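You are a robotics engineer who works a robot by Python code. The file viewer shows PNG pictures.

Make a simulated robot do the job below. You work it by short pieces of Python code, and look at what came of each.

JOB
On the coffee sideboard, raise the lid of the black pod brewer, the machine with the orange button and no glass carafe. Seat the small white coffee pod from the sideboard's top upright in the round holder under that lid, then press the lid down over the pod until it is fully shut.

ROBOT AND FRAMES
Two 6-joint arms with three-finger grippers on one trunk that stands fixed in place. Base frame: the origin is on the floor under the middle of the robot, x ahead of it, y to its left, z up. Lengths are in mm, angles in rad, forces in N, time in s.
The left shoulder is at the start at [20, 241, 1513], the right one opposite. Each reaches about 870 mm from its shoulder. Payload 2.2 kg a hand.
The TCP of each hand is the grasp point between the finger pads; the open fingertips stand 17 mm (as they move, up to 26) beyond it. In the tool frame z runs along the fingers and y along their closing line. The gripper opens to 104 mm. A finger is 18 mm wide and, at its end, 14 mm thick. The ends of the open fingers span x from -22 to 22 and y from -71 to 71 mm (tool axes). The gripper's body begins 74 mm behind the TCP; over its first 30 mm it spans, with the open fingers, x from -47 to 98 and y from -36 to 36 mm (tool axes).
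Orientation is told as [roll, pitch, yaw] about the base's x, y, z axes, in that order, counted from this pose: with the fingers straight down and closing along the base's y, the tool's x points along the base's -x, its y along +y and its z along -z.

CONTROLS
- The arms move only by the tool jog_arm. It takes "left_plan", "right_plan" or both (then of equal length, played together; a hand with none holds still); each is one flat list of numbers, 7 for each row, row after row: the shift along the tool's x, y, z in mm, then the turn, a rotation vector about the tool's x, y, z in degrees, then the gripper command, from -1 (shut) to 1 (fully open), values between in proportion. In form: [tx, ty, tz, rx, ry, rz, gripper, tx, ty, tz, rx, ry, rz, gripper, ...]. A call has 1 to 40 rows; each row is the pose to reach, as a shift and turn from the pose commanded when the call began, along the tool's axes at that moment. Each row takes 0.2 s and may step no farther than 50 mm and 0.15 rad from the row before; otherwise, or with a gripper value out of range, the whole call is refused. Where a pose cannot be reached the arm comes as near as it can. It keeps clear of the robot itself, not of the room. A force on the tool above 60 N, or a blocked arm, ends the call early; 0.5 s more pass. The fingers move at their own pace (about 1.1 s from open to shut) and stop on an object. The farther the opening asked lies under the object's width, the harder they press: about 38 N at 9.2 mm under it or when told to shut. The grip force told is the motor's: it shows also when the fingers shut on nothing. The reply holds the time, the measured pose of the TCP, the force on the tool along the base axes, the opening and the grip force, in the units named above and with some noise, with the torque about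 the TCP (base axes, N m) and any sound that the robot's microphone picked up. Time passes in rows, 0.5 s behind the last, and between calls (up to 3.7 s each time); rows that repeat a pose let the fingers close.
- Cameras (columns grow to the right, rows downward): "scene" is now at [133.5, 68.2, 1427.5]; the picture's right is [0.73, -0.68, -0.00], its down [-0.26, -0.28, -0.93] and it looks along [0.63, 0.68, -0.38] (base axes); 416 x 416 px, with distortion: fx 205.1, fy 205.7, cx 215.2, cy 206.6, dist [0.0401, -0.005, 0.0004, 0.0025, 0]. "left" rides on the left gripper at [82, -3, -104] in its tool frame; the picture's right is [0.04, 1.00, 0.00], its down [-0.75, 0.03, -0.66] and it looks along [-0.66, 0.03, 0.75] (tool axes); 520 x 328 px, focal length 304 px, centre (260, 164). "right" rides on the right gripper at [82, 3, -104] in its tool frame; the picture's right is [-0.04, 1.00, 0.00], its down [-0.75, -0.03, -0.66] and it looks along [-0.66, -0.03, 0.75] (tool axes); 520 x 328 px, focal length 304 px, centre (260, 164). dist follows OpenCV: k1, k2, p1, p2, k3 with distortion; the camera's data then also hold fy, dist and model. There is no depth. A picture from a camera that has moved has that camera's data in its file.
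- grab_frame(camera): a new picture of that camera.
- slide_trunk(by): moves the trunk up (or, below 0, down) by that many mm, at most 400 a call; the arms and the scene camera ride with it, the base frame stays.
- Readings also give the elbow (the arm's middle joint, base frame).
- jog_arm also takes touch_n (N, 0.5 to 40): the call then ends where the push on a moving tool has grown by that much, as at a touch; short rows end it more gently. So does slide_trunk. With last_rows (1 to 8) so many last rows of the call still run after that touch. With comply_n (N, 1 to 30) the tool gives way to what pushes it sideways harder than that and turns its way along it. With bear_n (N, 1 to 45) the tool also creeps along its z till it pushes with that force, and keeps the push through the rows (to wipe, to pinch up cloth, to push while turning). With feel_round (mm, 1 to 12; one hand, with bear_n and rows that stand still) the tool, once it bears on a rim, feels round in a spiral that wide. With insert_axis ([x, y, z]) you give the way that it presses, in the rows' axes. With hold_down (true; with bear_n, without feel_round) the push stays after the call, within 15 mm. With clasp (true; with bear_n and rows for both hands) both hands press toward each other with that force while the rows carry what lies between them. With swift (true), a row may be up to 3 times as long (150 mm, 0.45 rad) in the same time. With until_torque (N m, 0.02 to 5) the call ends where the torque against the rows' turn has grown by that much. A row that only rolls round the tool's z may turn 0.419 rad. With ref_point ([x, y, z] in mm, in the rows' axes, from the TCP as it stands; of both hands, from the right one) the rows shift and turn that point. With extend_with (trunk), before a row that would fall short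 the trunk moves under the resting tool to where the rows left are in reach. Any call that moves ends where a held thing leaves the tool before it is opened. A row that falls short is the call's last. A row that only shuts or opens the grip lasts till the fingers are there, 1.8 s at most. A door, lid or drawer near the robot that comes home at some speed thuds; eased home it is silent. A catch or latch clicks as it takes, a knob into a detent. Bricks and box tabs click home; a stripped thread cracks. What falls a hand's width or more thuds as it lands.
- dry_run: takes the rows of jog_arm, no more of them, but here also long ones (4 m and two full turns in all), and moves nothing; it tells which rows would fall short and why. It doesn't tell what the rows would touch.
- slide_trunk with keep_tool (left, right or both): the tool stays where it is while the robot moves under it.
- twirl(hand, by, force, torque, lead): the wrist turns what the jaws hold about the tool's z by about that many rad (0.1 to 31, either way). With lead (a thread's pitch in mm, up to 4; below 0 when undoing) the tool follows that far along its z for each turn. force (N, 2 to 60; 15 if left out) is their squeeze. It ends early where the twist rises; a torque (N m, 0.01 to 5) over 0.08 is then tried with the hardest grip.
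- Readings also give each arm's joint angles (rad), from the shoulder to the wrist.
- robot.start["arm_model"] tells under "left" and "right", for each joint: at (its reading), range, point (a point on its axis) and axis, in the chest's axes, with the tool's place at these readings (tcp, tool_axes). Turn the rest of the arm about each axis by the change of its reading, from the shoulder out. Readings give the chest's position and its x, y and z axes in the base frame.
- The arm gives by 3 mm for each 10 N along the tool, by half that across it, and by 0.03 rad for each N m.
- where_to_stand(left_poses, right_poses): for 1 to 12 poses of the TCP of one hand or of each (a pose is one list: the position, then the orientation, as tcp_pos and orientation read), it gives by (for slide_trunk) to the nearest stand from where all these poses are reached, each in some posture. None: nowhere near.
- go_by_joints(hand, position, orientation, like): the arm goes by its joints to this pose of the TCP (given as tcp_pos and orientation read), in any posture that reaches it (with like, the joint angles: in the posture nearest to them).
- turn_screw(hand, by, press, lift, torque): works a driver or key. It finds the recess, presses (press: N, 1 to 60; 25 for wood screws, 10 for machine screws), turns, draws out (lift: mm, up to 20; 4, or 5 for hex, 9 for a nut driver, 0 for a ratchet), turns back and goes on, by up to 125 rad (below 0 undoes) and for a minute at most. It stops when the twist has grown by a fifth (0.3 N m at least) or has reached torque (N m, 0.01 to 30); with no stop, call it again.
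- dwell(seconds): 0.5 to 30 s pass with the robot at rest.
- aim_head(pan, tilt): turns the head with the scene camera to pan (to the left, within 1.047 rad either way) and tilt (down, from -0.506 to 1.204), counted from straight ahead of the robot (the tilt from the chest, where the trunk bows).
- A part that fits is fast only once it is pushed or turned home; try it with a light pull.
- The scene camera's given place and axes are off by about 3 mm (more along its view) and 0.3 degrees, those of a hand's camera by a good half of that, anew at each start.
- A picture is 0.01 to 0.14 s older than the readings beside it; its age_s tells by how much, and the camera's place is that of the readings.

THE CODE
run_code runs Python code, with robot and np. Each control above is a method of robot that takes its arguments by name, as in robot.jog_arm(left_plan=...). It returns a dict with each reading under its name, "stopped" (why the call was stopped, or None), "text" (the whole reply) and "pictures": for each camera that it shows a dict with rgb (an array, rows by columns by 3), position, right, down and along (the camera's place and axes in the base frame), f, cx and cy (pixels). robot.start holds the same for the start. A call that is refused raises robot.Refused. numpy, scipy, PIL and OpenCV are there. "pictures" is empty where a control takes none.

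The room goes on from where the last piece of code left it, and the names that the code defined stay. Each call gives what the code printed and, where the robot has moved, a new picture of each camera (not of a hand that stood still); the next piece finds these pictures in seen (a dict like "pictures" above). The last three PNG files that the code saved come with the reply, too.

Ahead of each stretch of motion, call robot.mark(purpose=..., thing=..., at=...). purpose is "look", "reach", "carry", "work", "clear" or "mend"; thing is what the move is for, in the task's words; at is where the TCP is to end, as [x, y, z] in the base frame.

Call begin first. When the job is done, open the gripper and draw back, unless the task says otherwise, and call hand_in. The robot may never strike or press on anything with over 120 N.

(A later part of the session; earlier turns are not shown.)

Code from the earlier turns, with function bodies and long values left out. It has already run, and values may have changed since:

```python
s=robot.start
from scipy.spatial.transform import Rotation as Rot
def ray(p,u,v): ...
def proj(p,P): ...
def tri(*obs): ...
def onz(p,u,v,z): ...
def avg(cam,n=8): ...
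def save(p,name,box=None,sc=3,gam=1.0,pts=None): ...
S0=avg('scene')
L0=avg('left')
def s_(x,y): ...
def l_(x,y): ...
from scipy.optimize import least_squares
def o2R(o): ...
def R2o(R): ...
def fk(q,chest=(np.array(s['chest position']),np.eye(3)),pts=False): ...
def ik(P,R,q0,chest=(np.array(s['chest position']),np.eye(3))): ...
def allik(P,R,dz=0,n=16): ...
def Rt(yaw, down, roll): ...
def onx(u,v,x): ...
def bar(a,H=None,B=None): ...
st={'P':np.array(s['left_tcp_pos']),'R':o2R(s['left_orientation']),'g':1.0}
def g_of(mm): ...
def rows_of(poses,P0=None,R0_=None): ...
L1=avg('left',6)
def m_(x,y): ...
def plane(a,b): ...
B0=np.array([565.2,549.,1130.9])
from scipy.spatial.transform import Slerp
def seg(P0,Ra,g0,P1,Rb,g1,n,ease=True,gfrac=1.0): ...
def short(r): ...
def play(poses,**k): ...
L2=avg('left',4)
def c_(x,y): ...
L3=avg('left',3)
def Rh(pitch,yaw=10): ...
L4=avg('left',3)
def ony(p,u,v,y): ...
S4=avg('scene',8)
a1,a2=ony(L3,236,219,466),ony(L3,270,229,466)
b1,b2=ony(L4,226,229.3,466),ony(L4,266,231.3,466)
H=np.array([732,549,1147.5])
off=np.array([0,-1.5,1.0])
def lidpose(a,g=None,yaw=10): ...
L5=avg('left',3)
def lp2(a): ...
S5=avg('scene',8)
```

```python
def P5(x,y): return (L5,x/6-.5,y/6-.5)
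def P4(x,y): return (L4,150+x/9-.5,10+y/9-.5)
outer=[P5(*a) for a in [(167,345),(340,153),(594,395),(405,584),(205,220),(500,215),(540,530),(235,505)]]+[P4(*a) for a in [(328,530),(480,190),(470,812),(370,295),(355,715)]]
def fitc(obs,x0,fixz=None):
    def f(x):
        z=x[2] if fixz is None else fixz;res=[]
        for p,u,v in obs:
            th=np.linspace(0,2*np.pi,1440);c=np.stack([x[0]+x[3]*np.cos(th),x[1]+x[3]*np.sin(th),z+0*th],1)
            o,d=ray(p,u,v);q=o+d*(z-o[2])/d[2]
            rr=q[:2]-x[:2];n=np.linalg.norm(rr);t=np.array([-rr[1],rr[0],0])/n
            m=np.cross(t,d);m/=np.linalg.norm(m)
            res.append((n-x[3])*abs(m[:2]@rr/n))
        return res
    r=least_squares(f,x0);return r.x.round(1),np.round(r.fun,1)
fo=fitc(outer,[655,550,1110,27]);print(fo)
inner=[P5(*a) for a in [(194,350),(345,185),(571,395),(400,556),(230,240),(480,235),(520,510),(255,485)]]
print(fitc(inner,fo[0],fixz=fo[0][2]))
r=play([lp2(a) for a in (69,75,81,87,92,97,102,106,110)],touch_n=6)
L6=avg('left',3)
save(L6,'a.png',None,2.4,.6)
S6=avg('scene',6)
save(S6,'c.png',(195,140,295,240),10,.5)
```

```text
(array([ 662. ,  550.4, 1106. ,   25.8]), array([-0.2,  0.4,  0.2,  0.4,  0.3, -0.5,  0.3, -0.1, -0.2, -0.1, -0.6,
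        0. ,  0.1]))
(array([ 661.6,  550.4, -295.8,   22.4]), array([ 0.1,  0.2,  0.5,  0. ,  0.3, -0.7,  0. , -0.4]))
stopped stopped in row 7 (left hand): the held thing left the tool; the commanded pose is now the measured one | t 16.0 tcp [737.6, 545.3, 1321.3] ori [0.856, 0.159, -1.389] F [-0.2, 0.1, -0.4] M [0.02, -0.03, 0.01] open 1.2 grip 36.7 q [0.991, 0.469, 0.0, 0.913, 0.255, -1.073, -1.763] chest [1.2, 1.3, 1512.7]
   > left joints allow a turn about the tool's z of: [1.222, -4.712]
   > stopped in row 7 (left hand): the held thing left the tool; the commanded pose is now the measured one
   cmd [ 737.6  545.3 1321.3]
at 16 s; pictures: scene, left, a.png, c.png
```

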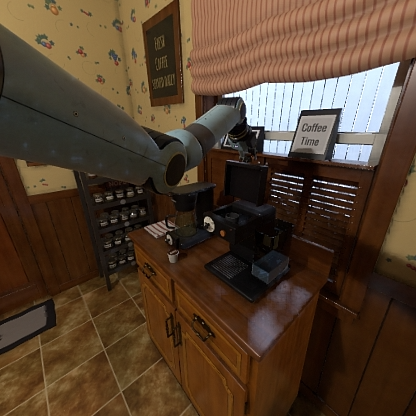

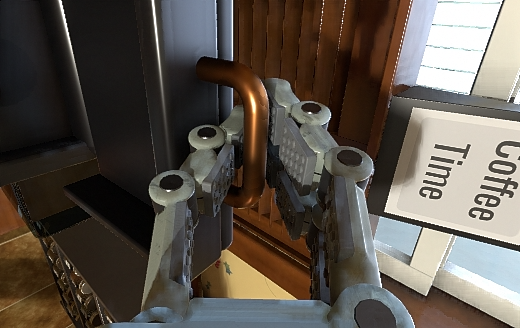

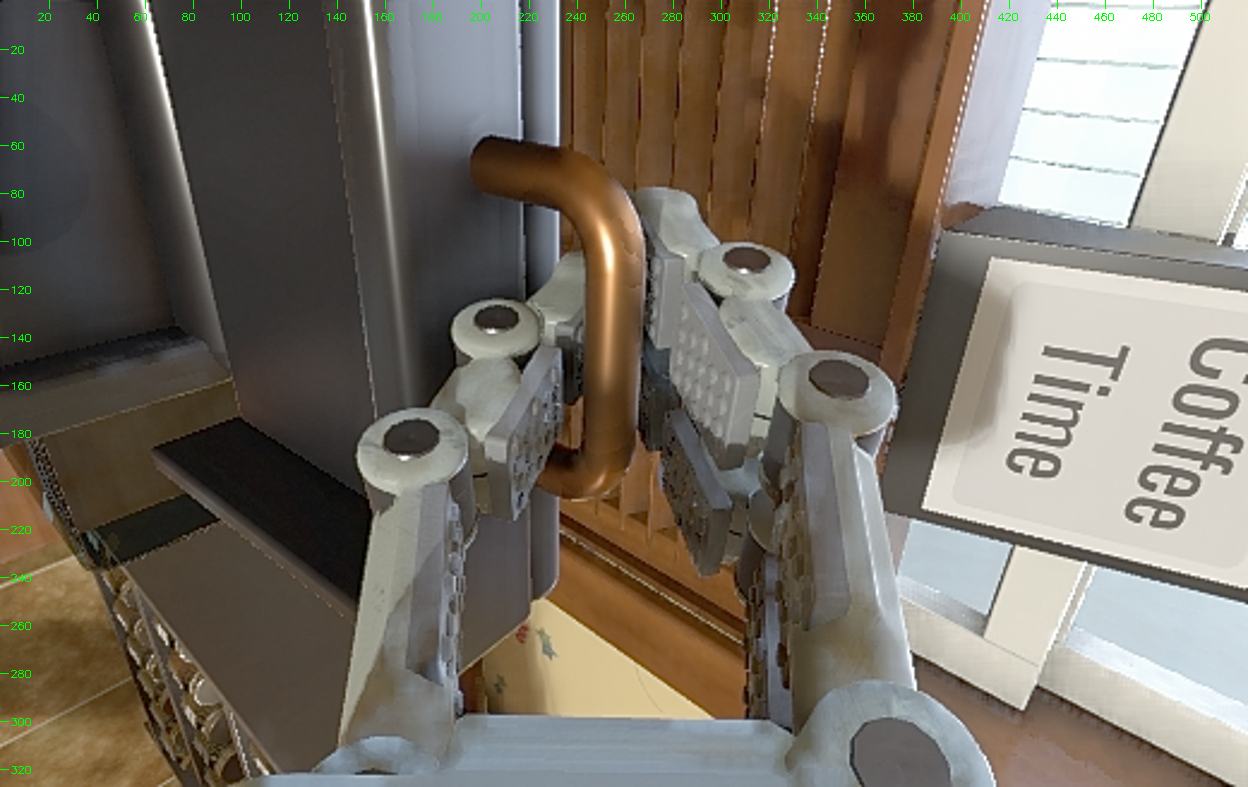

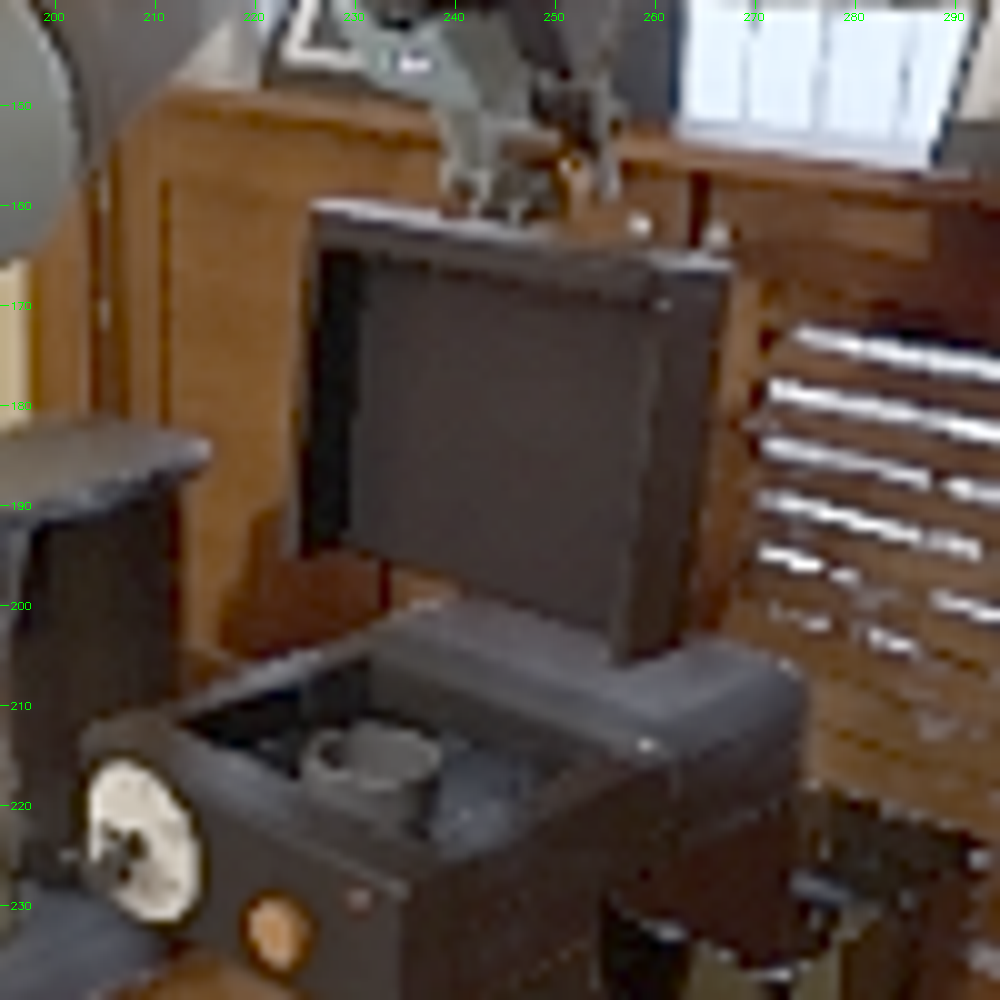

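```python
Rc=o2R(r['left_orientation']);Tc=np.array(r['left_tcp_pos'])
b=ony(L6,251,206,518.5);print(b,Rc.T@(np.array([b[0],549,b[2]])-Tc),np.degrees(np.arctan2(b[2]-H[2],-(b[0]-H[0])))+5.7,np.hypot(b[2]-H[2],b[0]-H[0]))
def lidpts(a):
    return [bar(a,B=np.array(p,float)) for p in [B0,[565,524,1131],[565,574,1131],[590,578,1131],[590,521,1131],[590,466,1112],[590,466,1140],[592,466,1152],[590,550,1112],[590,600,1112],[732,466,1112],[592,600,1152]]]
save(L6,'a.png',(40,0,340,320),3.6,.6,pts=lidpts(95))
save(L6,'b.png',(40,0,340,320),3.6,.6,pts=lidpts(100))
```

```text
[ 730.1  518.5 1321.3] [ 4.93199391 -4.99377444 -4.54726874] 95.07366142316867 173.81038519029863
at 16 s; pictures: a.png, b.png
```

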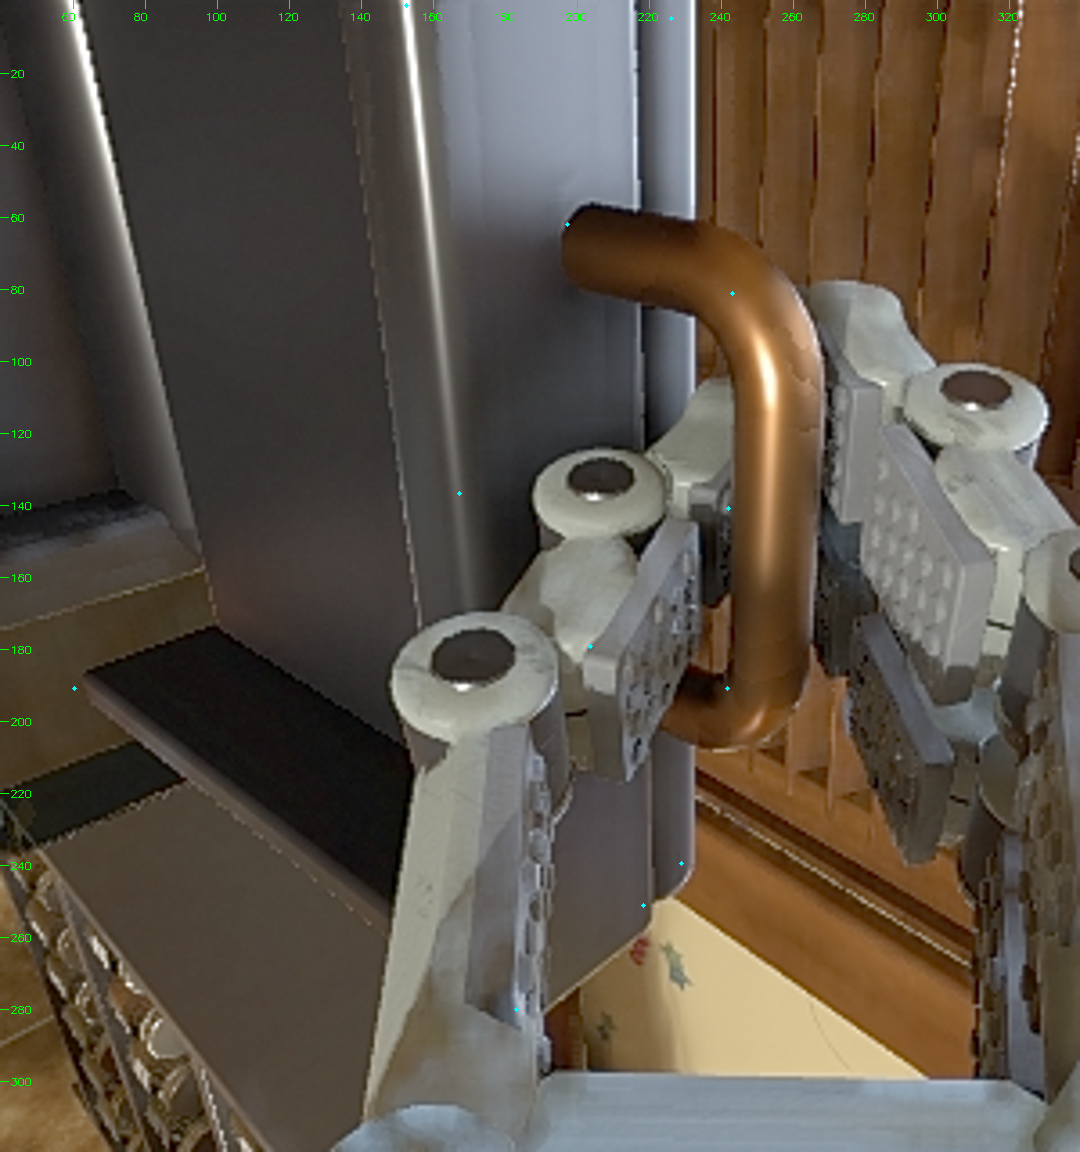

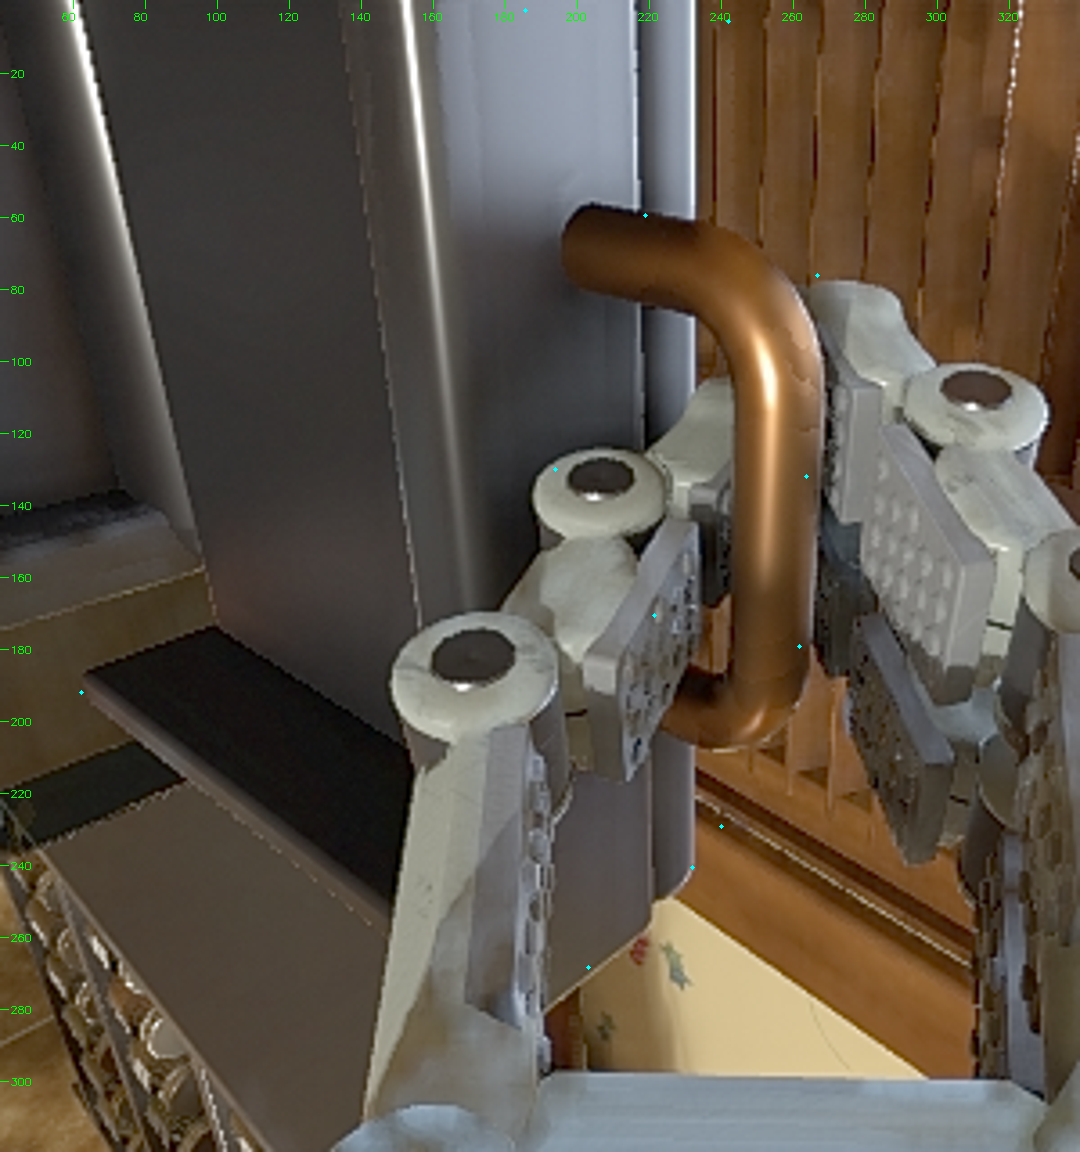

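```python
H=np.array([734.7,549,1150.2])
print(bar(18),bar(65),bar(95))
Pc,Rc=st['P'].copy(),st['R'].copy()
rel=Pc-bar(95)
def lp3(a):
    dR=Rot.from_euler('y',(a-95)*.4,degrees=True).as_matrix()
    return (bar(a)+dR@rel+np.array([0,0,.5]),dR@Rc,st['g'])
r=play([lp3(a) for a in (96.2,97.5,99,100.5,102,103.5,105,106.5)],touch_n=3)
L7=avg('left',3)
save(L7,'a.png',(40,0,340,320),3.6,.6,pts=lidpts(100))
```

```text
[ 567.5318925   549.         1184.22298978] [ 645.57446435  549.         1295.66263745] [ 730.24634072  549.         1320.73710716]
stopped stopped in row 4 (left hand): the force on the tool changed by as much as was asked; the commanded pose now lies on the row's line, as far along as the tool got | t 17.3 tcp [744.7, 544.1, 1319.7] ori [0.84, 0.163, -1.393] F [-3.6, 0.0, -3.2] M [-0.01, -0.03, 0.0] open 1.2 grip 36.7 q [1.04, 0.452, 0.0, 0.833, 0.234, -1.056, -1.782] chest [0.4, 1.0, 1513.4]
   > left joints allow a turn about the tool's z of: [1.222, -4.712]
   > stopped in row 4 (left hand): the force on the tool changed by as much as was asked; the commanded pose now lies on the row's line, as far along as the tool got
   cmd [ 744.7  544.1 1319.7]
at 17 s; pictures: scene, left, a.png
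```

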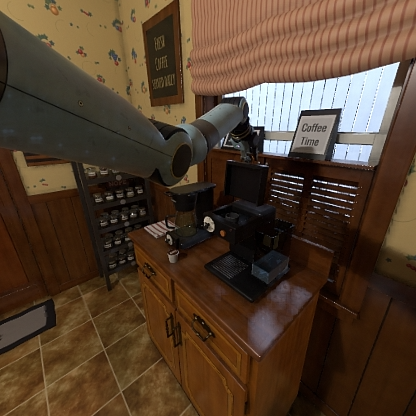

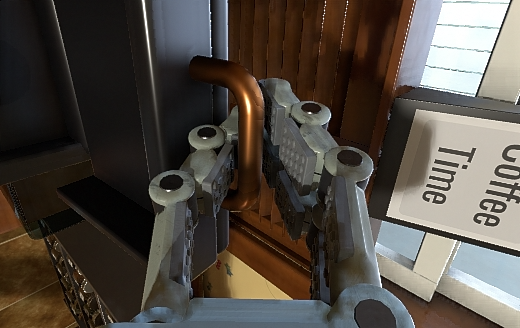

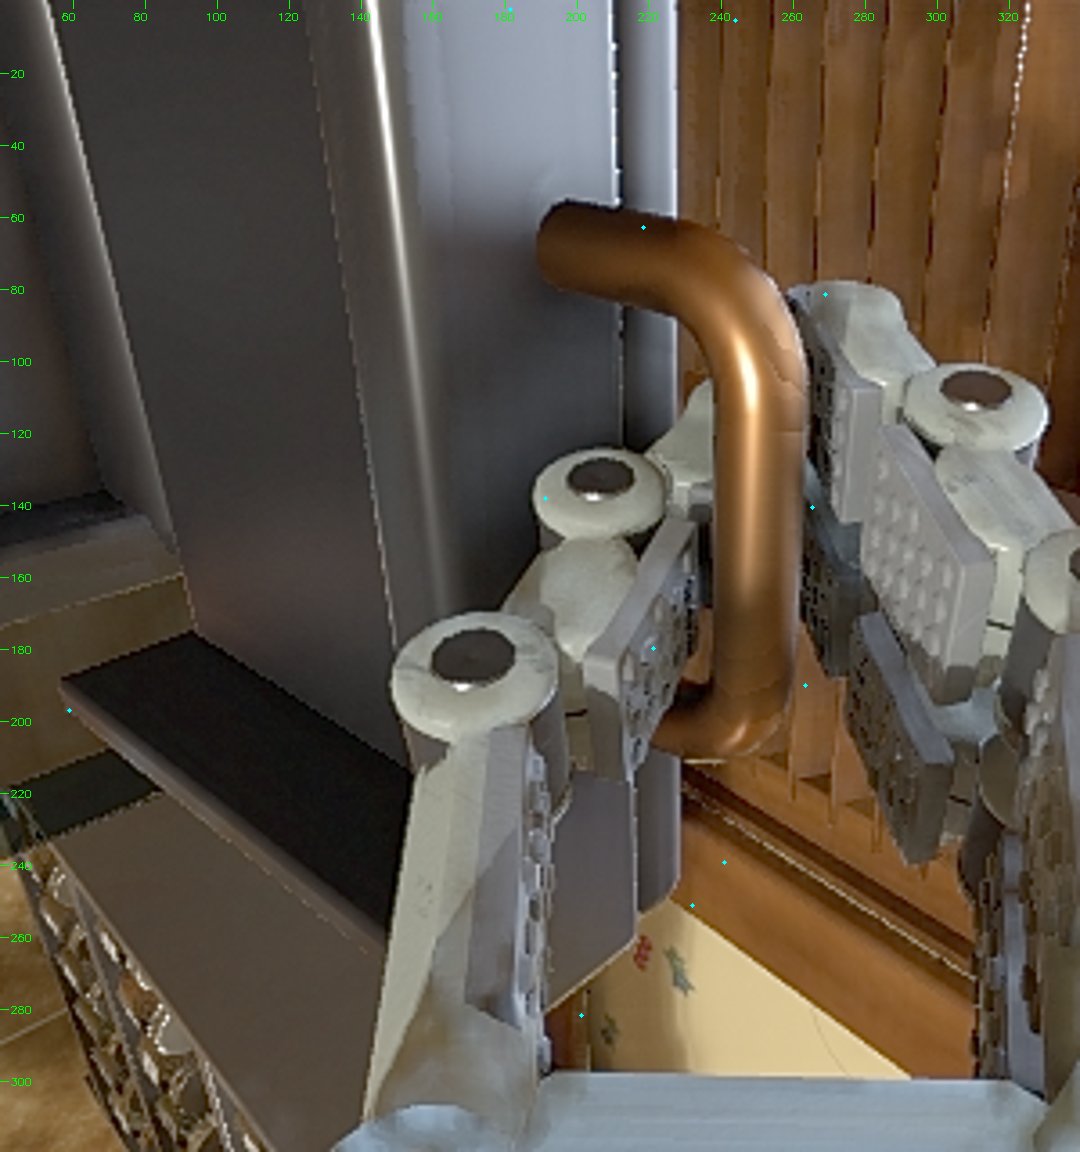

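```python
for p,uv,uv2 in [(L6,(251,206),(40+650/3.6-.5,928/3.6-.5)),(L7,(246,209.3),(40+636/3.6-.5,942/3.6-.5))]: print(ony(p,*uv,518.5),ony(p,*uv2,466))
Rc=o2R(r['left_orientation']);Tc=np.array(r['left_tcp_pos'])
for a in (95,96): print(Rc.T@(bar(a)-Tc))
# holder floor and recess
floor=[P5(*a) for a in [(505,345),(470,240),(480,460)]]
for z in (1066,1070,1074,1078,1082): print(z,[round(np.hypot(*(onz(*f,z)[:2]-[662,550.4])),1) for f in floor],[round(np.hypot(*(onz(*P5(*f),z)[:2]-[662,550.4])),1) for f in [(97,310),(135,195),(125,430)]], onz(*P5(838,672),z), onz(*P5(728,0),z),onz(*P5(185,905),z))
print('front wall inner top',onz(*P5(0,468),1111),onz(*P5(212,978),1111))
# pod
rim=[l_(*a) for a in [(978,115),(945,69),(845,150),(893,191),(880,85),(950,168)]]
for z in (880,887,894):print(fitc(rim,[528,778,887,23],fixz=z))
save(L0,'a.png',(395,45,445,95),16,.7)
save(S0,'b.png',(160,242,186,268),30,.7)
```

```text
[ 730.1  518.5 1321.3] [ 734.1  466.  1294.2]
[ 734.3  518.5 1320.4] [ 737.6  466.  1293.9]
[ 7.44953601 -9.04640891 -9.83162025]
[ 6.9384049  -6.9890712  -7.74090673]
1066 [np.float64(37.1), np.float64(36.3), np.float64(36.1)] [np.float64(16.1), np.float64(19.3), np.float64(19.5)] [ 745.5  474.9 1066. ] [ 749.   588.4 1066. ] [ 630.3  475.6 1066. ]
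1070 [np.float64(34.8), np.float64(34.3), np.float64(33.9)] [np.float64(17.6), np.float64(20.4), np.float64(20.3)] [ 742.7  476.7 1070. ] [ 746.1  588.7 1070. ] [ 629.1  477.4 1070. ]
1074 [np.float64(32.5), np.float64(32.4), np.float64(31.6)] [np.float64(19.3), np.float64(21.6), np.float64(21.3)] [ 739.8  478.5 1074. ] [ 743.2  589.  1074. ] [ 627.8  479.2 1074. ]
1078 [np.float64(30.2), np.float64(30.5), np.float64(29.3)] [np.float64(20.9), np.float64(22.8), np.float64(22.3)] [ 737.   480.4 1078. ] [ 740.3  589.2 1078. ] [ 626.6  481.  1078. ]
1082 [np.float64(28.0), np.float64(28.8), np.float64(27.1)] [np.float64(22.6), np.float64(24.1), np.float64(23.5)] [ 734.2  482.2 1082. ] [ 737.4  589.5 1082. ] [ 625.3  482.8 1082. ]
front wall inner top [ 616.   549.7 1111. ] [ 615.9  485.7 1111. ]
(array([532.4, 782.1, 886.9,  26.1]), array([-0.6, -0.1, -0.6,  0.1,  0.7,  0.6]))
(array([529.4, 778.1, 877.1,  25.9]), array([-0.6, -0.1, -0.6,  0.1,  0.7,  0.6]))
(array([526.5, 774.1, 887. ,  25.6]), array([-0.6, -0.1, -0.6,  0.1,  0.7,  0.6]))
at 17 s; pictures: a.png, b.png
```

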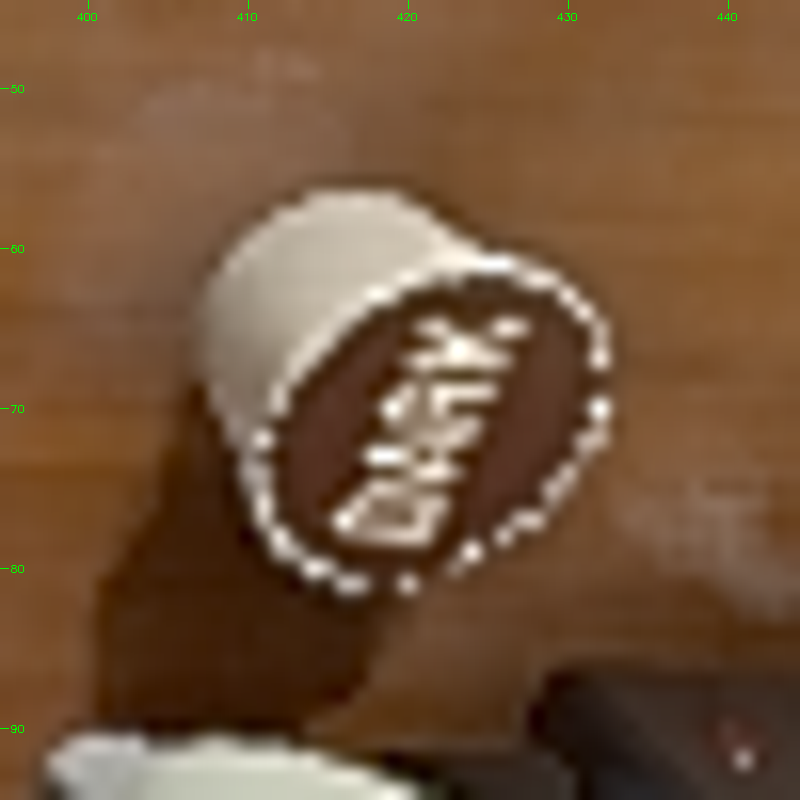

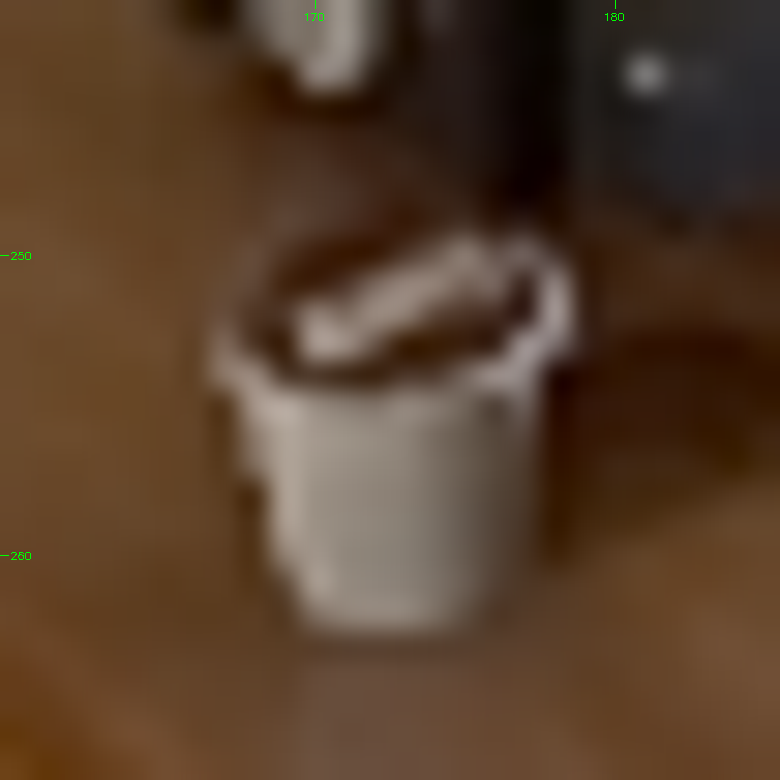

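```python
Pc,Rc=st['P'].copy(),st['R'].copy()
BARopen=bar(96.3);Ropen=Rc.copy()
robot.mark(purpose="clear",thing="handle of the raised lid",at=[float(x) for x in (Pc-Rc[:,2]*50).round()])
r=play([(Pc+Rc@[0,y,z],Rc,g_of(o)) for y,z,o in [(0,-4,12),(-1,-9,16),(-2.5,-15,22),(-4,-21,26)]])
L8=avg('left',3)
save(L8,'a.png',(40,0,340,320),3.6,.6,pts=lidpts(96.3))
```

```text
stopped None | t 18.4 tcp [728.8, 543.4, 1327.2] ori [0.834, 0.16, -1.392] F [2.8, 5.1, -8.0] M [-0.02, -0.3, -0.05] open 26.5 grip 1.4 q [0.974, 0.476, 0.0, 0.979, 0.255, -1.145, -1.749] chest [1.8, 1.0, 1513.7]
   > left joints allow a turn about the tool's z of: [1.222, -4.712]
   cmd [ 727.   539.1 1330.6]
at 18 s; pictures: scene, left, a.png
```

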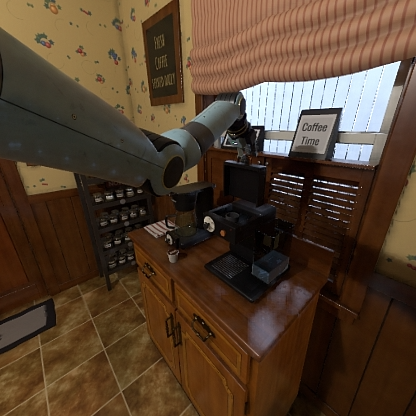

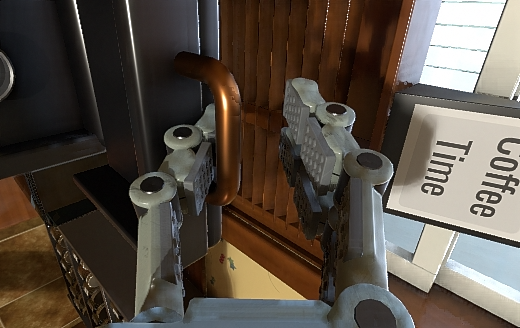

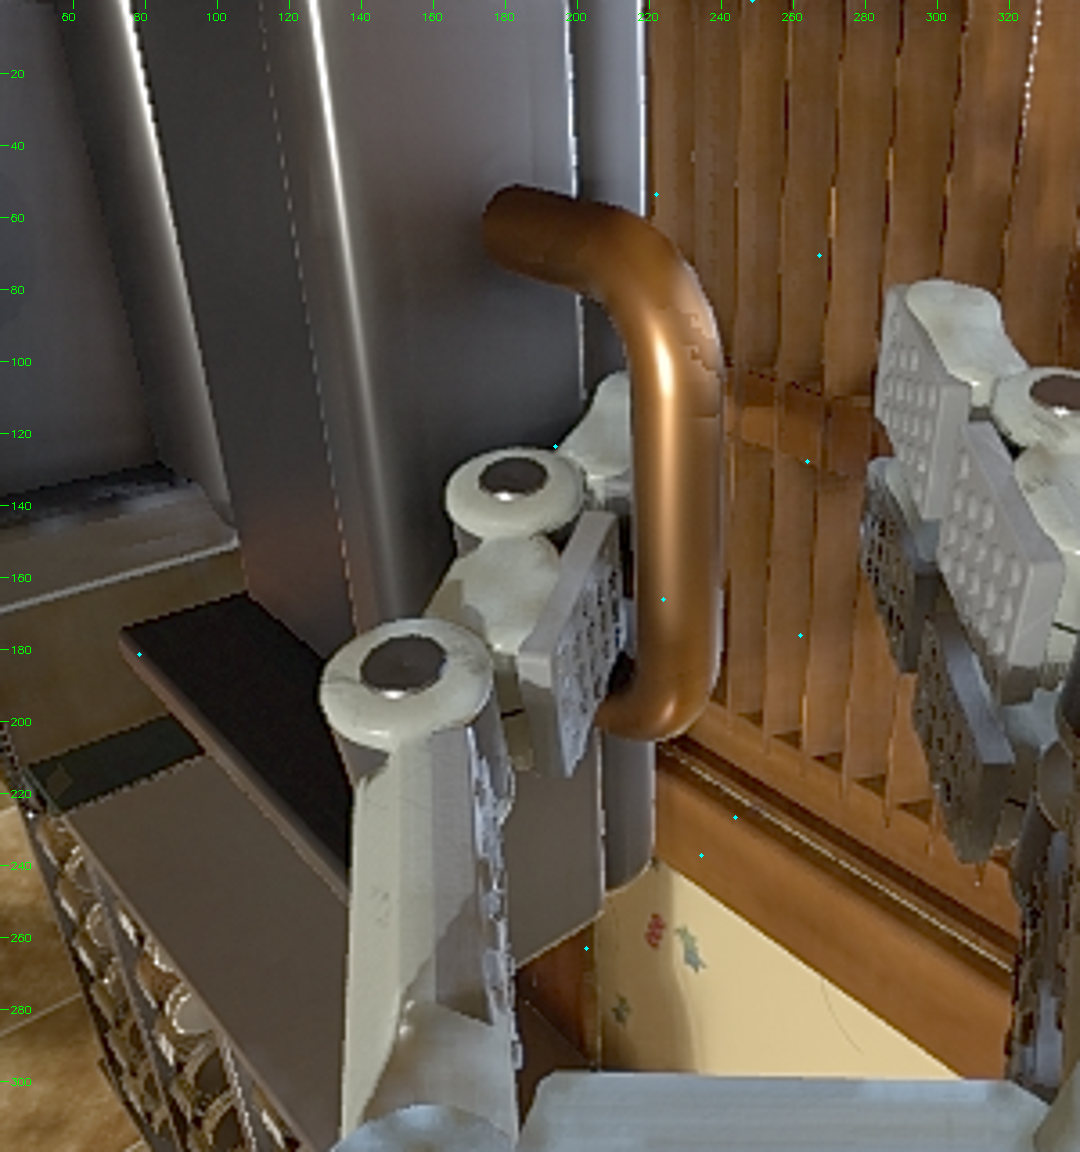

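```python
Rm=o2R(r['left_orientation']);Tm=np.array(r['left_tcp_pos'])
b=ony(L8,224,205,518.5);print(b,ony(L8,40+604/3.6-.5,912/3.6-.5,466))
ang=np.degrees(np.arctan2(b[2]-H[2],-(b[0]-H[0])))-np.degrees(np.arctan2(B0[2]-H[2],-(B0[0]-H[0])));print(ang)
print('bar in tool',Rm.T@(bar(ang)-Tm))
# bar line in tool frame from picture
for (u,v) in [(227.5,110),(227.7,180)]:
    o,d=ray(L8,u,v);t=(1320-o[2])/d[2];q=o+t*d;print(q.round(1),(Rm.T@(q-Tm)).round(1))
fing={'tip in':(-13.4,24.2),'tip top':(-20,26.3),'tip out':(-26,21.3),'j1c':(-30.3,-1.3),'pad1 end':(-17.1,0),'pad2 st':(-18.8,-7.9),'pad2 end':(-21.2,-30.8),'j2c':(-34.3,-32)}
n=Rot.from_euler('y',ang,degrees=True).apply([-1,0,0]);F0=bar(ang,B=np.array([590,549,1131.]))
for k,(y,z) in fing.items():
    print(k,[( (Tm+Rm@[x,y,z]).round(1), round(n@(Tm+Rm@[x,y,z]-F0),1)) for x in (-9,9)])
save(L8,'a.png',(140,40,280,240),5.5,.5,pts=lidpts(ang))
```

```text
[ 710.1  518.5 1320.5] [ 719.6  466.  1293.8]
88.27639161335641
bar in tool [  7.38702057 -18.55870606  -6.38498817]
[ 713.2  561.2 1320. ] [ 18.9 -15.9  -2.1]
[ 712.9  530.  1320. ] [-11.4 -16.1  -9.7]
tip in [(array([ 738.4,  540.3, 1299.9]), np.float64(4.8)), (array([ 735.3,  557.8, 1302.8]), np.float64(7.8))]
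tip top [(array([ 735.4,  540.8, 1293.7]), np.float64(-1.3)), (array([ 732.2,  558.3, 1296.6]), np.float64(1.7))]
tip out [(array([ 727.8,  539.6, 1292.6]), np.float64(-2.1)), (array([ 724.6,  557.1, 1295.5]), np.float64(0.8))]
j1c [(array([ 708.8,  534.2, 1304.5]), np.float64(10.3)), (array([ 705.6,  551.7, 1307.3]), np.float64(13.2))]
pad1 end [(array([ 718.7,  534.6, 1313.3]), np.float64(18.8)), (array([ 715.6,  552.1, 1316.1]), np.float64(21.7))]
pad2 st [(array([ 711.9,  532.7, 1317.3]), np.float64(23.0)), (array([ 708.8,  550.2, 1320.1]), np.float64(25.9))]
pad2 end [(array([ 694.1,  527.3, 1330.7]), np.float64(36.9)), (array([ 690.9,  544.8, 1333.6]), np.float64(39.9))]
j2c [(array([ 684.3,  527. , 1321.9]), np.float64(28.5)), (array([ 681.1,  544.4, 1324.8]), np.float64(31.4))]
at 18 s; pictures: a.png
```

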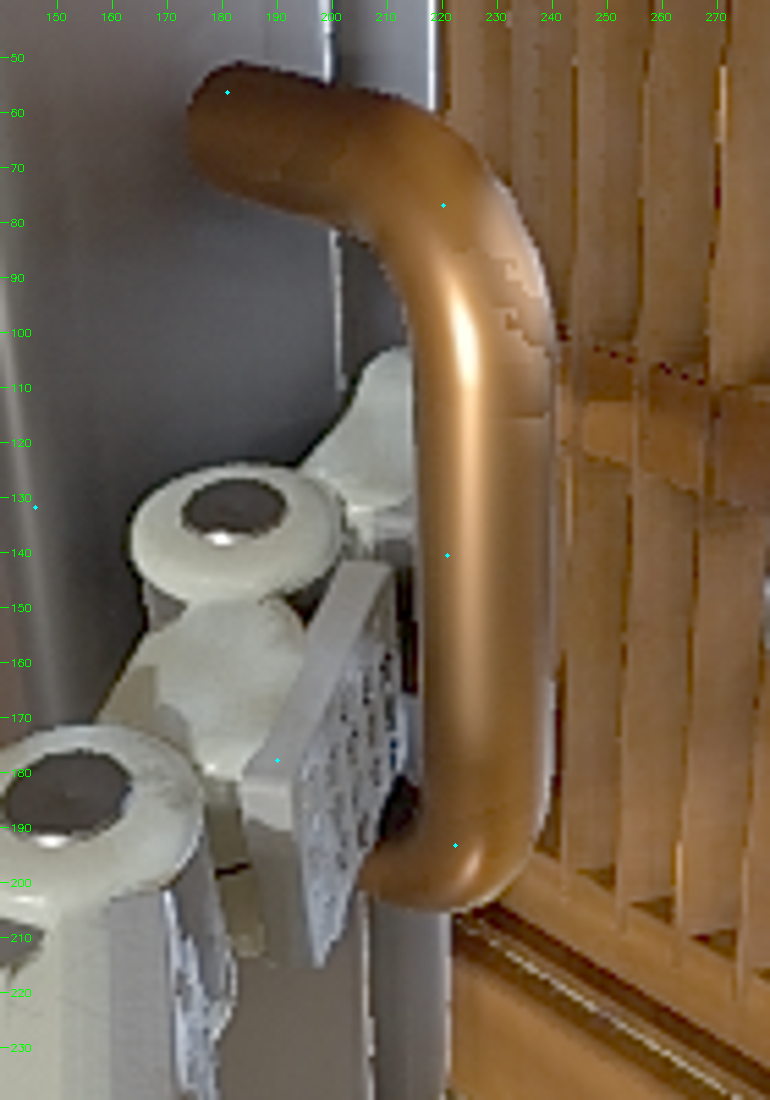

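```python
def finger_pose(a,pitch,yaw,h,along):
    # pad-end point of the lower finger: h over the lid's face, 'along' past the bar's centre
    R=Rh(pitch,yaw);Ra=Rot.from_euler('y',a,degrees=True)
    n=Ra.apply([-1,0,0]);t=Ra.apply([0,0,1]);F0=bar(a,B=np.array([590,546,1131.]))
    return F0+n*h+t*along-R@[0,-17.1,0],R
t=Rot.from_euler('y',ang,degrees=True).apply([0,0,1]);print(t@(Tm+Rm@[0,-17.1,0]-F0))
P,R=finger_pose(94,34,6,18.7,5.5);print(P)
robot.mark(purpose="mend",thing="free the finger from the lid's handle",at=[float(x) for x in P.round()])
r=play(seg(st['P'],st['R'],st['g'],P,R,st['g'],5))
def report(r,L):
    Rm=o2R(r['left_orientation']);Tm=np.array(r['left_tcp_pos'])
    for k,(y,z) in fing.items(): print(k,[(Tm+Rm@[x,y,z]).round(1) for x in (-9,9)])
L9=avg('left',3);report(r,L9)
save(L9,'a.png',(140,40,280,240),5.5,.5,pts=lidpts(94))
```

```text
6.590222963741214
[ 741.99377897  546.         1328.33417199]
stopped None | t 20.4 tcp [741.0, 545.1, 1330.5] ori [0.972, 0.061, -1.48] F [-0.8, 0.3, -0.4] M [0.02, -0.03, -0.01] open 25.5 grip 0.0 q [0.953, 0.529, 0.0, 0.927, 0.515, -0.974, -1.868] chest [0.8, -0.4, 1513.2]
   > left joints allow a turn about the tool's z of: [1.047, -4.887]
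   cmd [ 742.   546.  1328.3]
tip in [array([ 754.1,  538.8, 1305.3]), array([ 752.4,  556.7, 1306.4])]
tip top [array([ 752. ,  539. , 1298.7]), array([ 750.4,  556.9, 1299.8])]
tip out [array([ 744.6,  538.5, 1296.5]), array([ 742.9,  556.3, 1297.6])]
j1c [array([ 723.6,  536. , 1305.7]), array([ 722. ,  553.9, 1306.8])]
pad1 end [array([ 732.1,  536.1, 1315.9]), array([ 730.5,  554. , 1317. ])]
pad2 st [array([ 724.7,  535.3, 1318.9]), array([ 723.1,  553.2, 1320. ])]
pad2 end [array([ 704.6,  532.8, 1329.8]), array([ 702.9,  550.7, 1330.9])]
j2c [array([ 696.2,  532.6, 1319.7]), array([ 694.6,  550.5, 1320.8])]
at 20 s; pictures: scene, left, a.png
```

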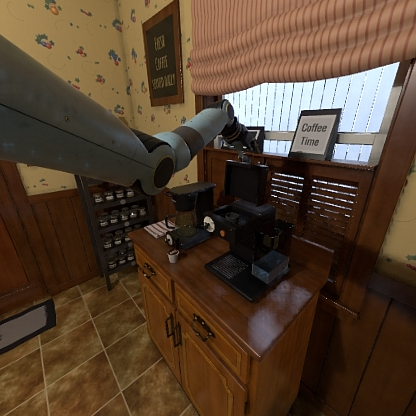

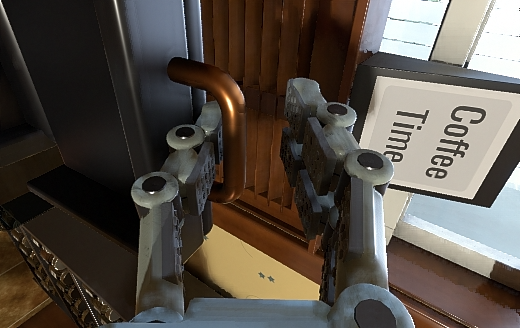

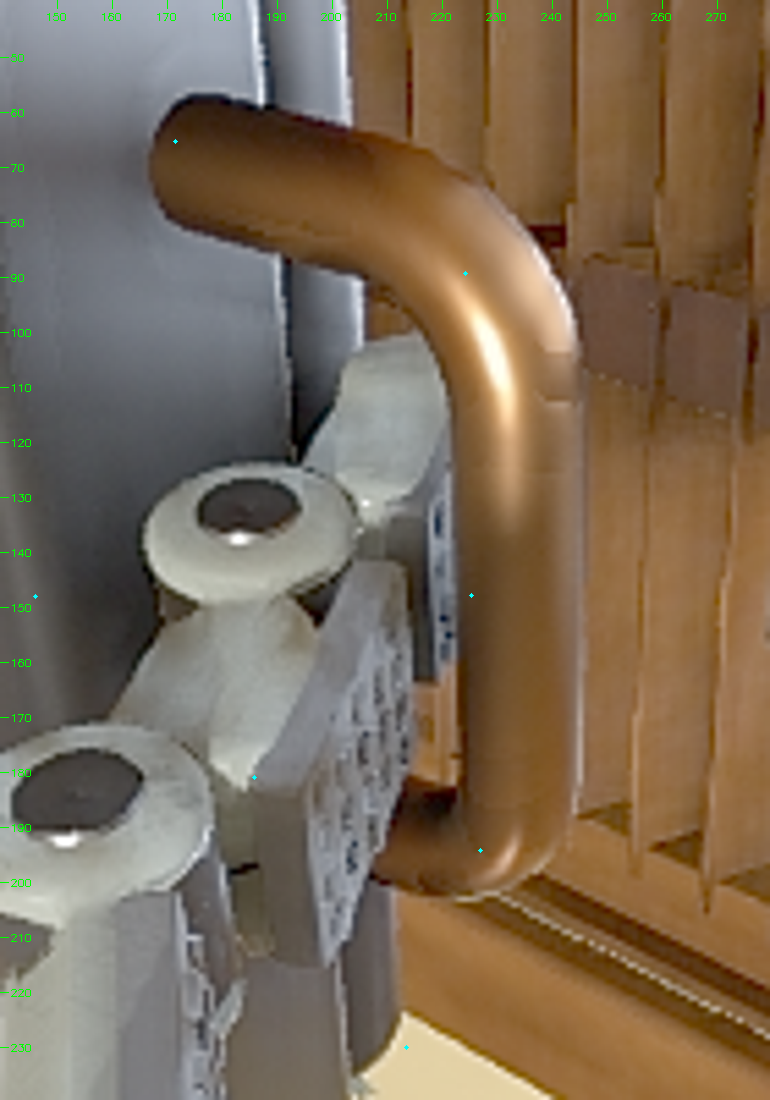

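```python
Pc,Rc=st['P'].copy(),st['R'].copy()
robot.mark(purpose="clear",thing="handle of the raised lid",at=[float(x) for x in (Pc+[-55,0,17]).round()])
r=play([(Pc+np.array([x,0,z]),Rc,st['g']) for x,z in [(-4,-1.2),(-12,-1),(-24,4),(-40,11),(-55,17)]])
L10=avg('left',3)
save(L10,'a.png',None,2.4,.6,pts=lidpts(95)+[[662,550.4,1106]])
```

```text
stopped None | t 22.5 tcp [687.5, 546.2, 1347.6] ori [0.967, 0.056, -1.485] F [0.1, -0.2, 0.0] M [-0.01, -0.01, 0.01] open 25.5 grip 0.0 q [0.77, 0.648, 0.0, 1.257, 0.602, -1.114, -1.728] chest [0.8, -0.3, 1513.2]
   > left joints allow a turn about the tool's z of: [1.222, -4.712]
   cmd [ 687.   546.  1345.3]
at 23 s; pictures: scene, left, a.png
```

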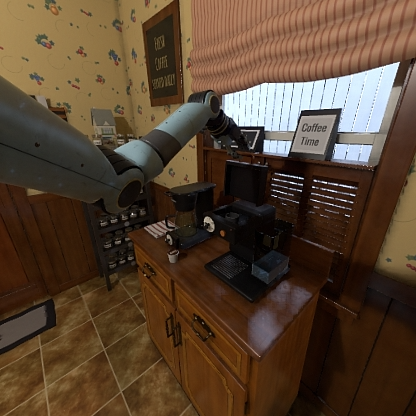

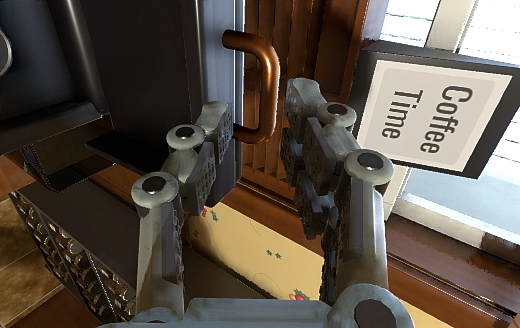

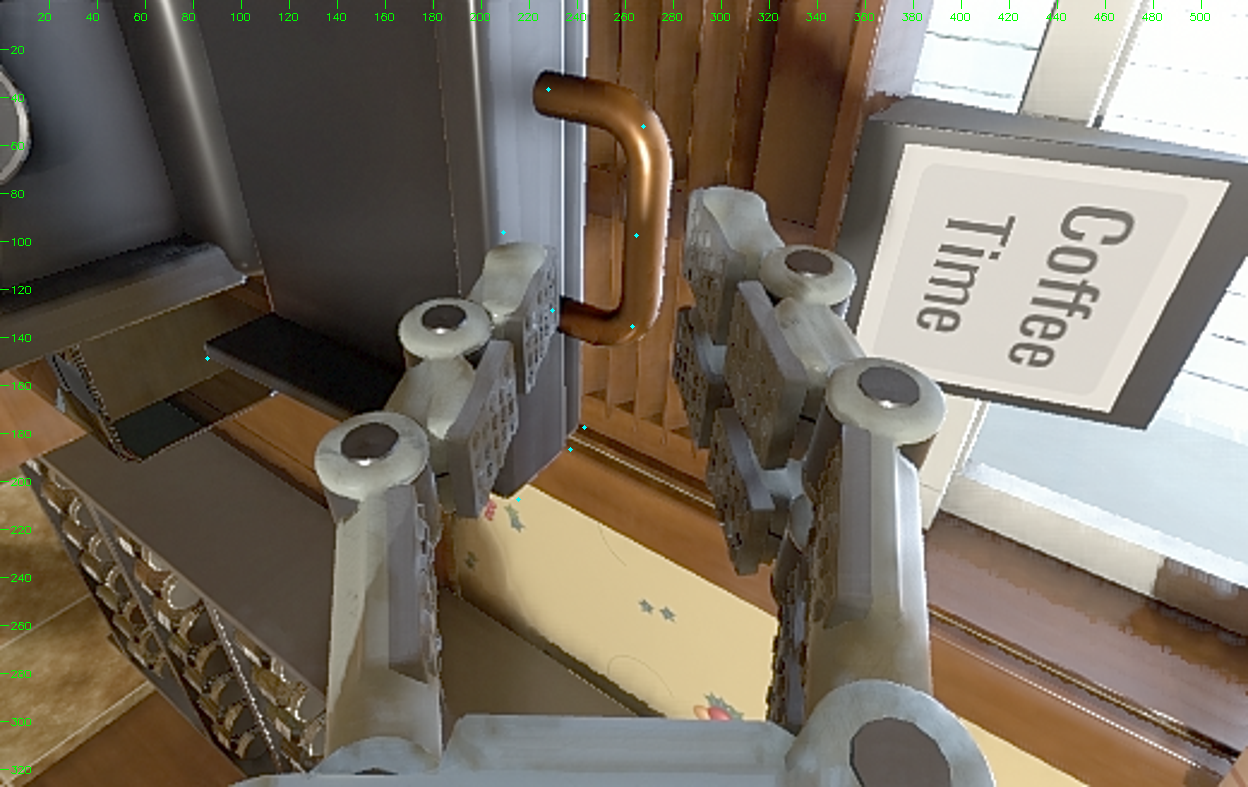

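```python
def b_(x,y): return (L0,220+x/4-.5,30+y/4-.5)
print('drip dial',tri(s_(75,478),b_(953,245)),'knob',tri(s_(50,490),b_(962,228)),'carafe handle top',tri(s_(50,295),b_(1105,372)),'low',tri(s_(58,372),b_(1050,318)))
print('drip lid tab',tri(s_(42,100),(L0,1120/2.2,337/2.2)))
POD=np.array([528.8,777.8,887.])
Rp=Rt(45,50,0)
DZ=-240
Ppp=POD-Rp[:,2]*(15+85)
Pab=Ppp-[0,0,DZ];print(Ppp,Pab)
ps=seg(st['P'],st['R'],st['g'],Pab,Rp,g_of(76),20)
q=np.array(r['left_joint angles'])
for P,R,g in ps:
    q,e=ik(P,R,q);print(P.round(),q.round(2),round(e,1))
print(robot.dry_run(left_plan=rows_of(ps))['text'])
ch=(np.array(s['chest position'])+[0,0,DZ],np.eye(3))
print(ik(POD-Rp[:,2]*15,Rp,q,ch))
Rq=Rt(25,50,0)
print(ik(np.array([662,550,1131])-Rq[:,2]*15,Rq,q,ch))
print(np.degrees(Rot.from_matrix(st['R'].T@Rp).magnitude()))
```

```text
drip dial (array([578.2, 894.8, 880.5]), [1.0, 1.0]) knob (array([565.3, 898.5, 876.7]), [4.0, 4.0]) carafe handle top (array([602.5, 947.1, 983.5]), [2.4, 2.4]) low (array([598.2, 940.2, 931.8]), [1.5, 1.5])
drip lid tab (array([ 563.8,  855.2, 1146.6]), [5.3, 5.3])
[483.34805223 732.34805223 963.60444431] [ 483.34805223  732.34805223 1203.60444431]
[ 686.  547. 1344.] [ 0.74  0.65  0.    1.27  0.6  -1.09 -1.7 ] 0.0
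[ 681.  551. 1341.] [ 0.72  0.67  0.    1.29  0.6  -1.08 -1.64] 0.0
[ 675.  557. 1337.] [ 0.69  0.68  0.    1.31  0.59 -1.06 -1.55] 0.0
[ 666.  565. 1331.] [ 0.65  0.7   0.    1.34  0.57 -1.05 -1.43] 0.0
[ 655.  575. 1323.] [ 0.61  0.73  0.    1.37  0.55 -1.03 -1.28] 0.0
[ 643.  586. 1315.] [ 0.56  0.76  0.    1.4   0.53 -1.01 -1.11] 0.0
[ 630.  599. 1305.] [ 0.51  0.79  0.    1.43  0.5  -1.   -0.93] 0.0
[ 615.  612. 1295.] [ 0.46  0.82  0.    1.45  0.47 -1.   -0.73] 0.0
[ 600.  625. 1285.] [ 0.41  0.85  0.    1.46  0.45 -1.   -0.54] 0.0
[ 585.  639. 1274.] [ 0.37  0.88  0.    1.47  0.44 -1.01 -0.35] 0.0
[ 570.  653. 1264.] [ 0.33  0.91  0.    1.47  0.43 -1.02 -0.16] 0.0
[ 555.  667. 1253.] [ 0.3   0.94  0.    1.46  0.44 -1.04  0.  ] 0.0
[ 541.  680. 1244.] [ 0.27  0.97  0.    1.45  0.46 -1.05  0.16] 0.0
[ 527.  692. 1234.] [ 0.25  1.    0.    1.43  0.49 -1.06  0.29] 0.0
[ 515.  703. 1226.] [ 0.23  1.02  0.    1.41  0.52 -1.06  0.41] 0.0
[ 505.  713. 1218.] [ 0.21  1.04  0.    1.39  0.56 -1.07  0.5 ] 0.0
[ 496.  721. 1212.] [ 0.2   1.06  0.    1.36  0.59 -1.07  0.57] 0.0
[ 489.  727. 1208.] [ 0.2   1.07  0.    1.35  0.61 -1.07  0.62] 0.0
[ 485.  731. 1205.] [ 0.19  1.07  0.    1.33  0.63 -1.07  0.65] 0.0
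[ 483.  732. 1204.] [ 0.19  1.08  0.    1.33  0.64 -1.06  0.67] 0.0
every row is in reach
(array([ 0.5249172 ,  0.84322349,  0.        ,  0.82557863,  0.49099996,
       -0.8782693 ,  0.33268883]), np.float64(4.939400765944852e-13))
(array([ 0.93845059,  0.56392423,  0.        ,  1.28215785,  0.26663948,
       -1.57022347,  0.18441002]), np.float64(4.4667458683257104e-12))
122.56352423388087
at 23 s; pictures: scene
```

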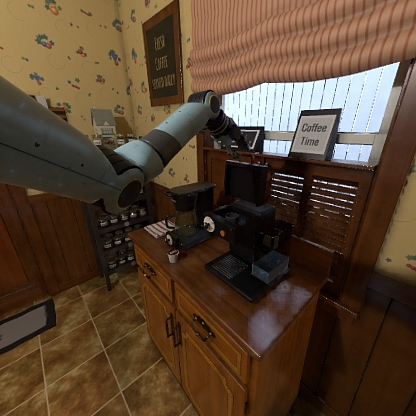

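```python
def prof(n,acc=.25):
    u=np.arange(1,n+1)/n;v=1/(1-acc)
    return np.where(u<acc,v*u*u/(2*acc),np.where(u>1-acc,1-v*(1-u)**2/(2*acc),v*(u-acc/2)))
def bez(pts,Ra,Rb,g0,g1,n,gr=(0,1),rr=(0,1),acc=.25):
    pts=[np.array(p,float) for p in pts];sl=Slerp([0,1],Rot.from_matrix([Ra,Rb]))
    def B(t):
        q=pts
        while len(q)>1:q=[a+(b-a)*t for a,b in zip(q,q[1:])]
        return q[0]
    tt=np.linspace(0,1,300);C=np.array([B(t) for t in tt]);L=np.r_[0,np.cumsum(np.linalg.norm(np.diff(C,axis=0),axis=1))];L/=L[-1]
    out=[]
    for u in prof(n,acc):
        u=min(u,1.)
        out.append((B(np.interp(u,L,tt)),sl(np.clip((u-rr[0])/(rr[1]-rr[0]),0,1)).as_matrix(),g0+(g1-g0)*float(np.clip((u-gr[0])/(gr[1]-gr[0]),0,1))))
    return out
robot.mark(purpose="reach",thing="white coffee pod",at=[float(x) for x in (POD-Rp[:,2]*15).round()])
r=play(bez([st['P'],st['P']+[-110,40,-10],Pab],st['R'],Rp,st['g'],g_of(76),20,gr=(.2,.9)))
if r['stopped'] is None:
    L11=avg('left',3)
    r=robot.slide_trunk(by=DZ);short(r);print(r['chest axes'],r['right_tcp_pos'])
    st['P']=st['P']+[0,0,DZ]
    L12=avg('left',6)
    save(L12,'a.png',None,2.4,.7,pts=[POD,POD-[0,0,44]])
```

```text
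stopped None | t 27.4 tcp [482.6, 734.4, 1207.5] ori [0.015, -0.687, 0.776] F [0.0, -0.5, 0.0] M [0.01, -0.02, -0.01] open 75.4 grip 0.1 q [0.206, 1.079, 0.0, 1.326, 0.642, -1.089, 0.649] chest [0.6, -0.3, 1513.2]
   > left joints allow a turn about the tool's z of: [3.665, -2.269]
   cmd [ 483.3  732.3 1203.6]
stopped None | t 30.7 tcp [480.8, 732.6, 968.0] ori [0.013, -0.688, 0.778] F [-0.3, 0.1, 1.1] M [0.02, -0.02, 0.02] open 75.4 grip 0.1 q [0.18, 1.121, 0.0, 1.363, 0.674, -1.073, 0.693] chest [7.4, 0.4, 1273.3]
[[0.9995, 0.0, -0.0301], [0.0, 1.0, -0.0003], [0.0301, 0.0003, 0.9995]] [513.9, -241.0, 878.0]
at 31 s; pictures: scene, right, left, a.png
```

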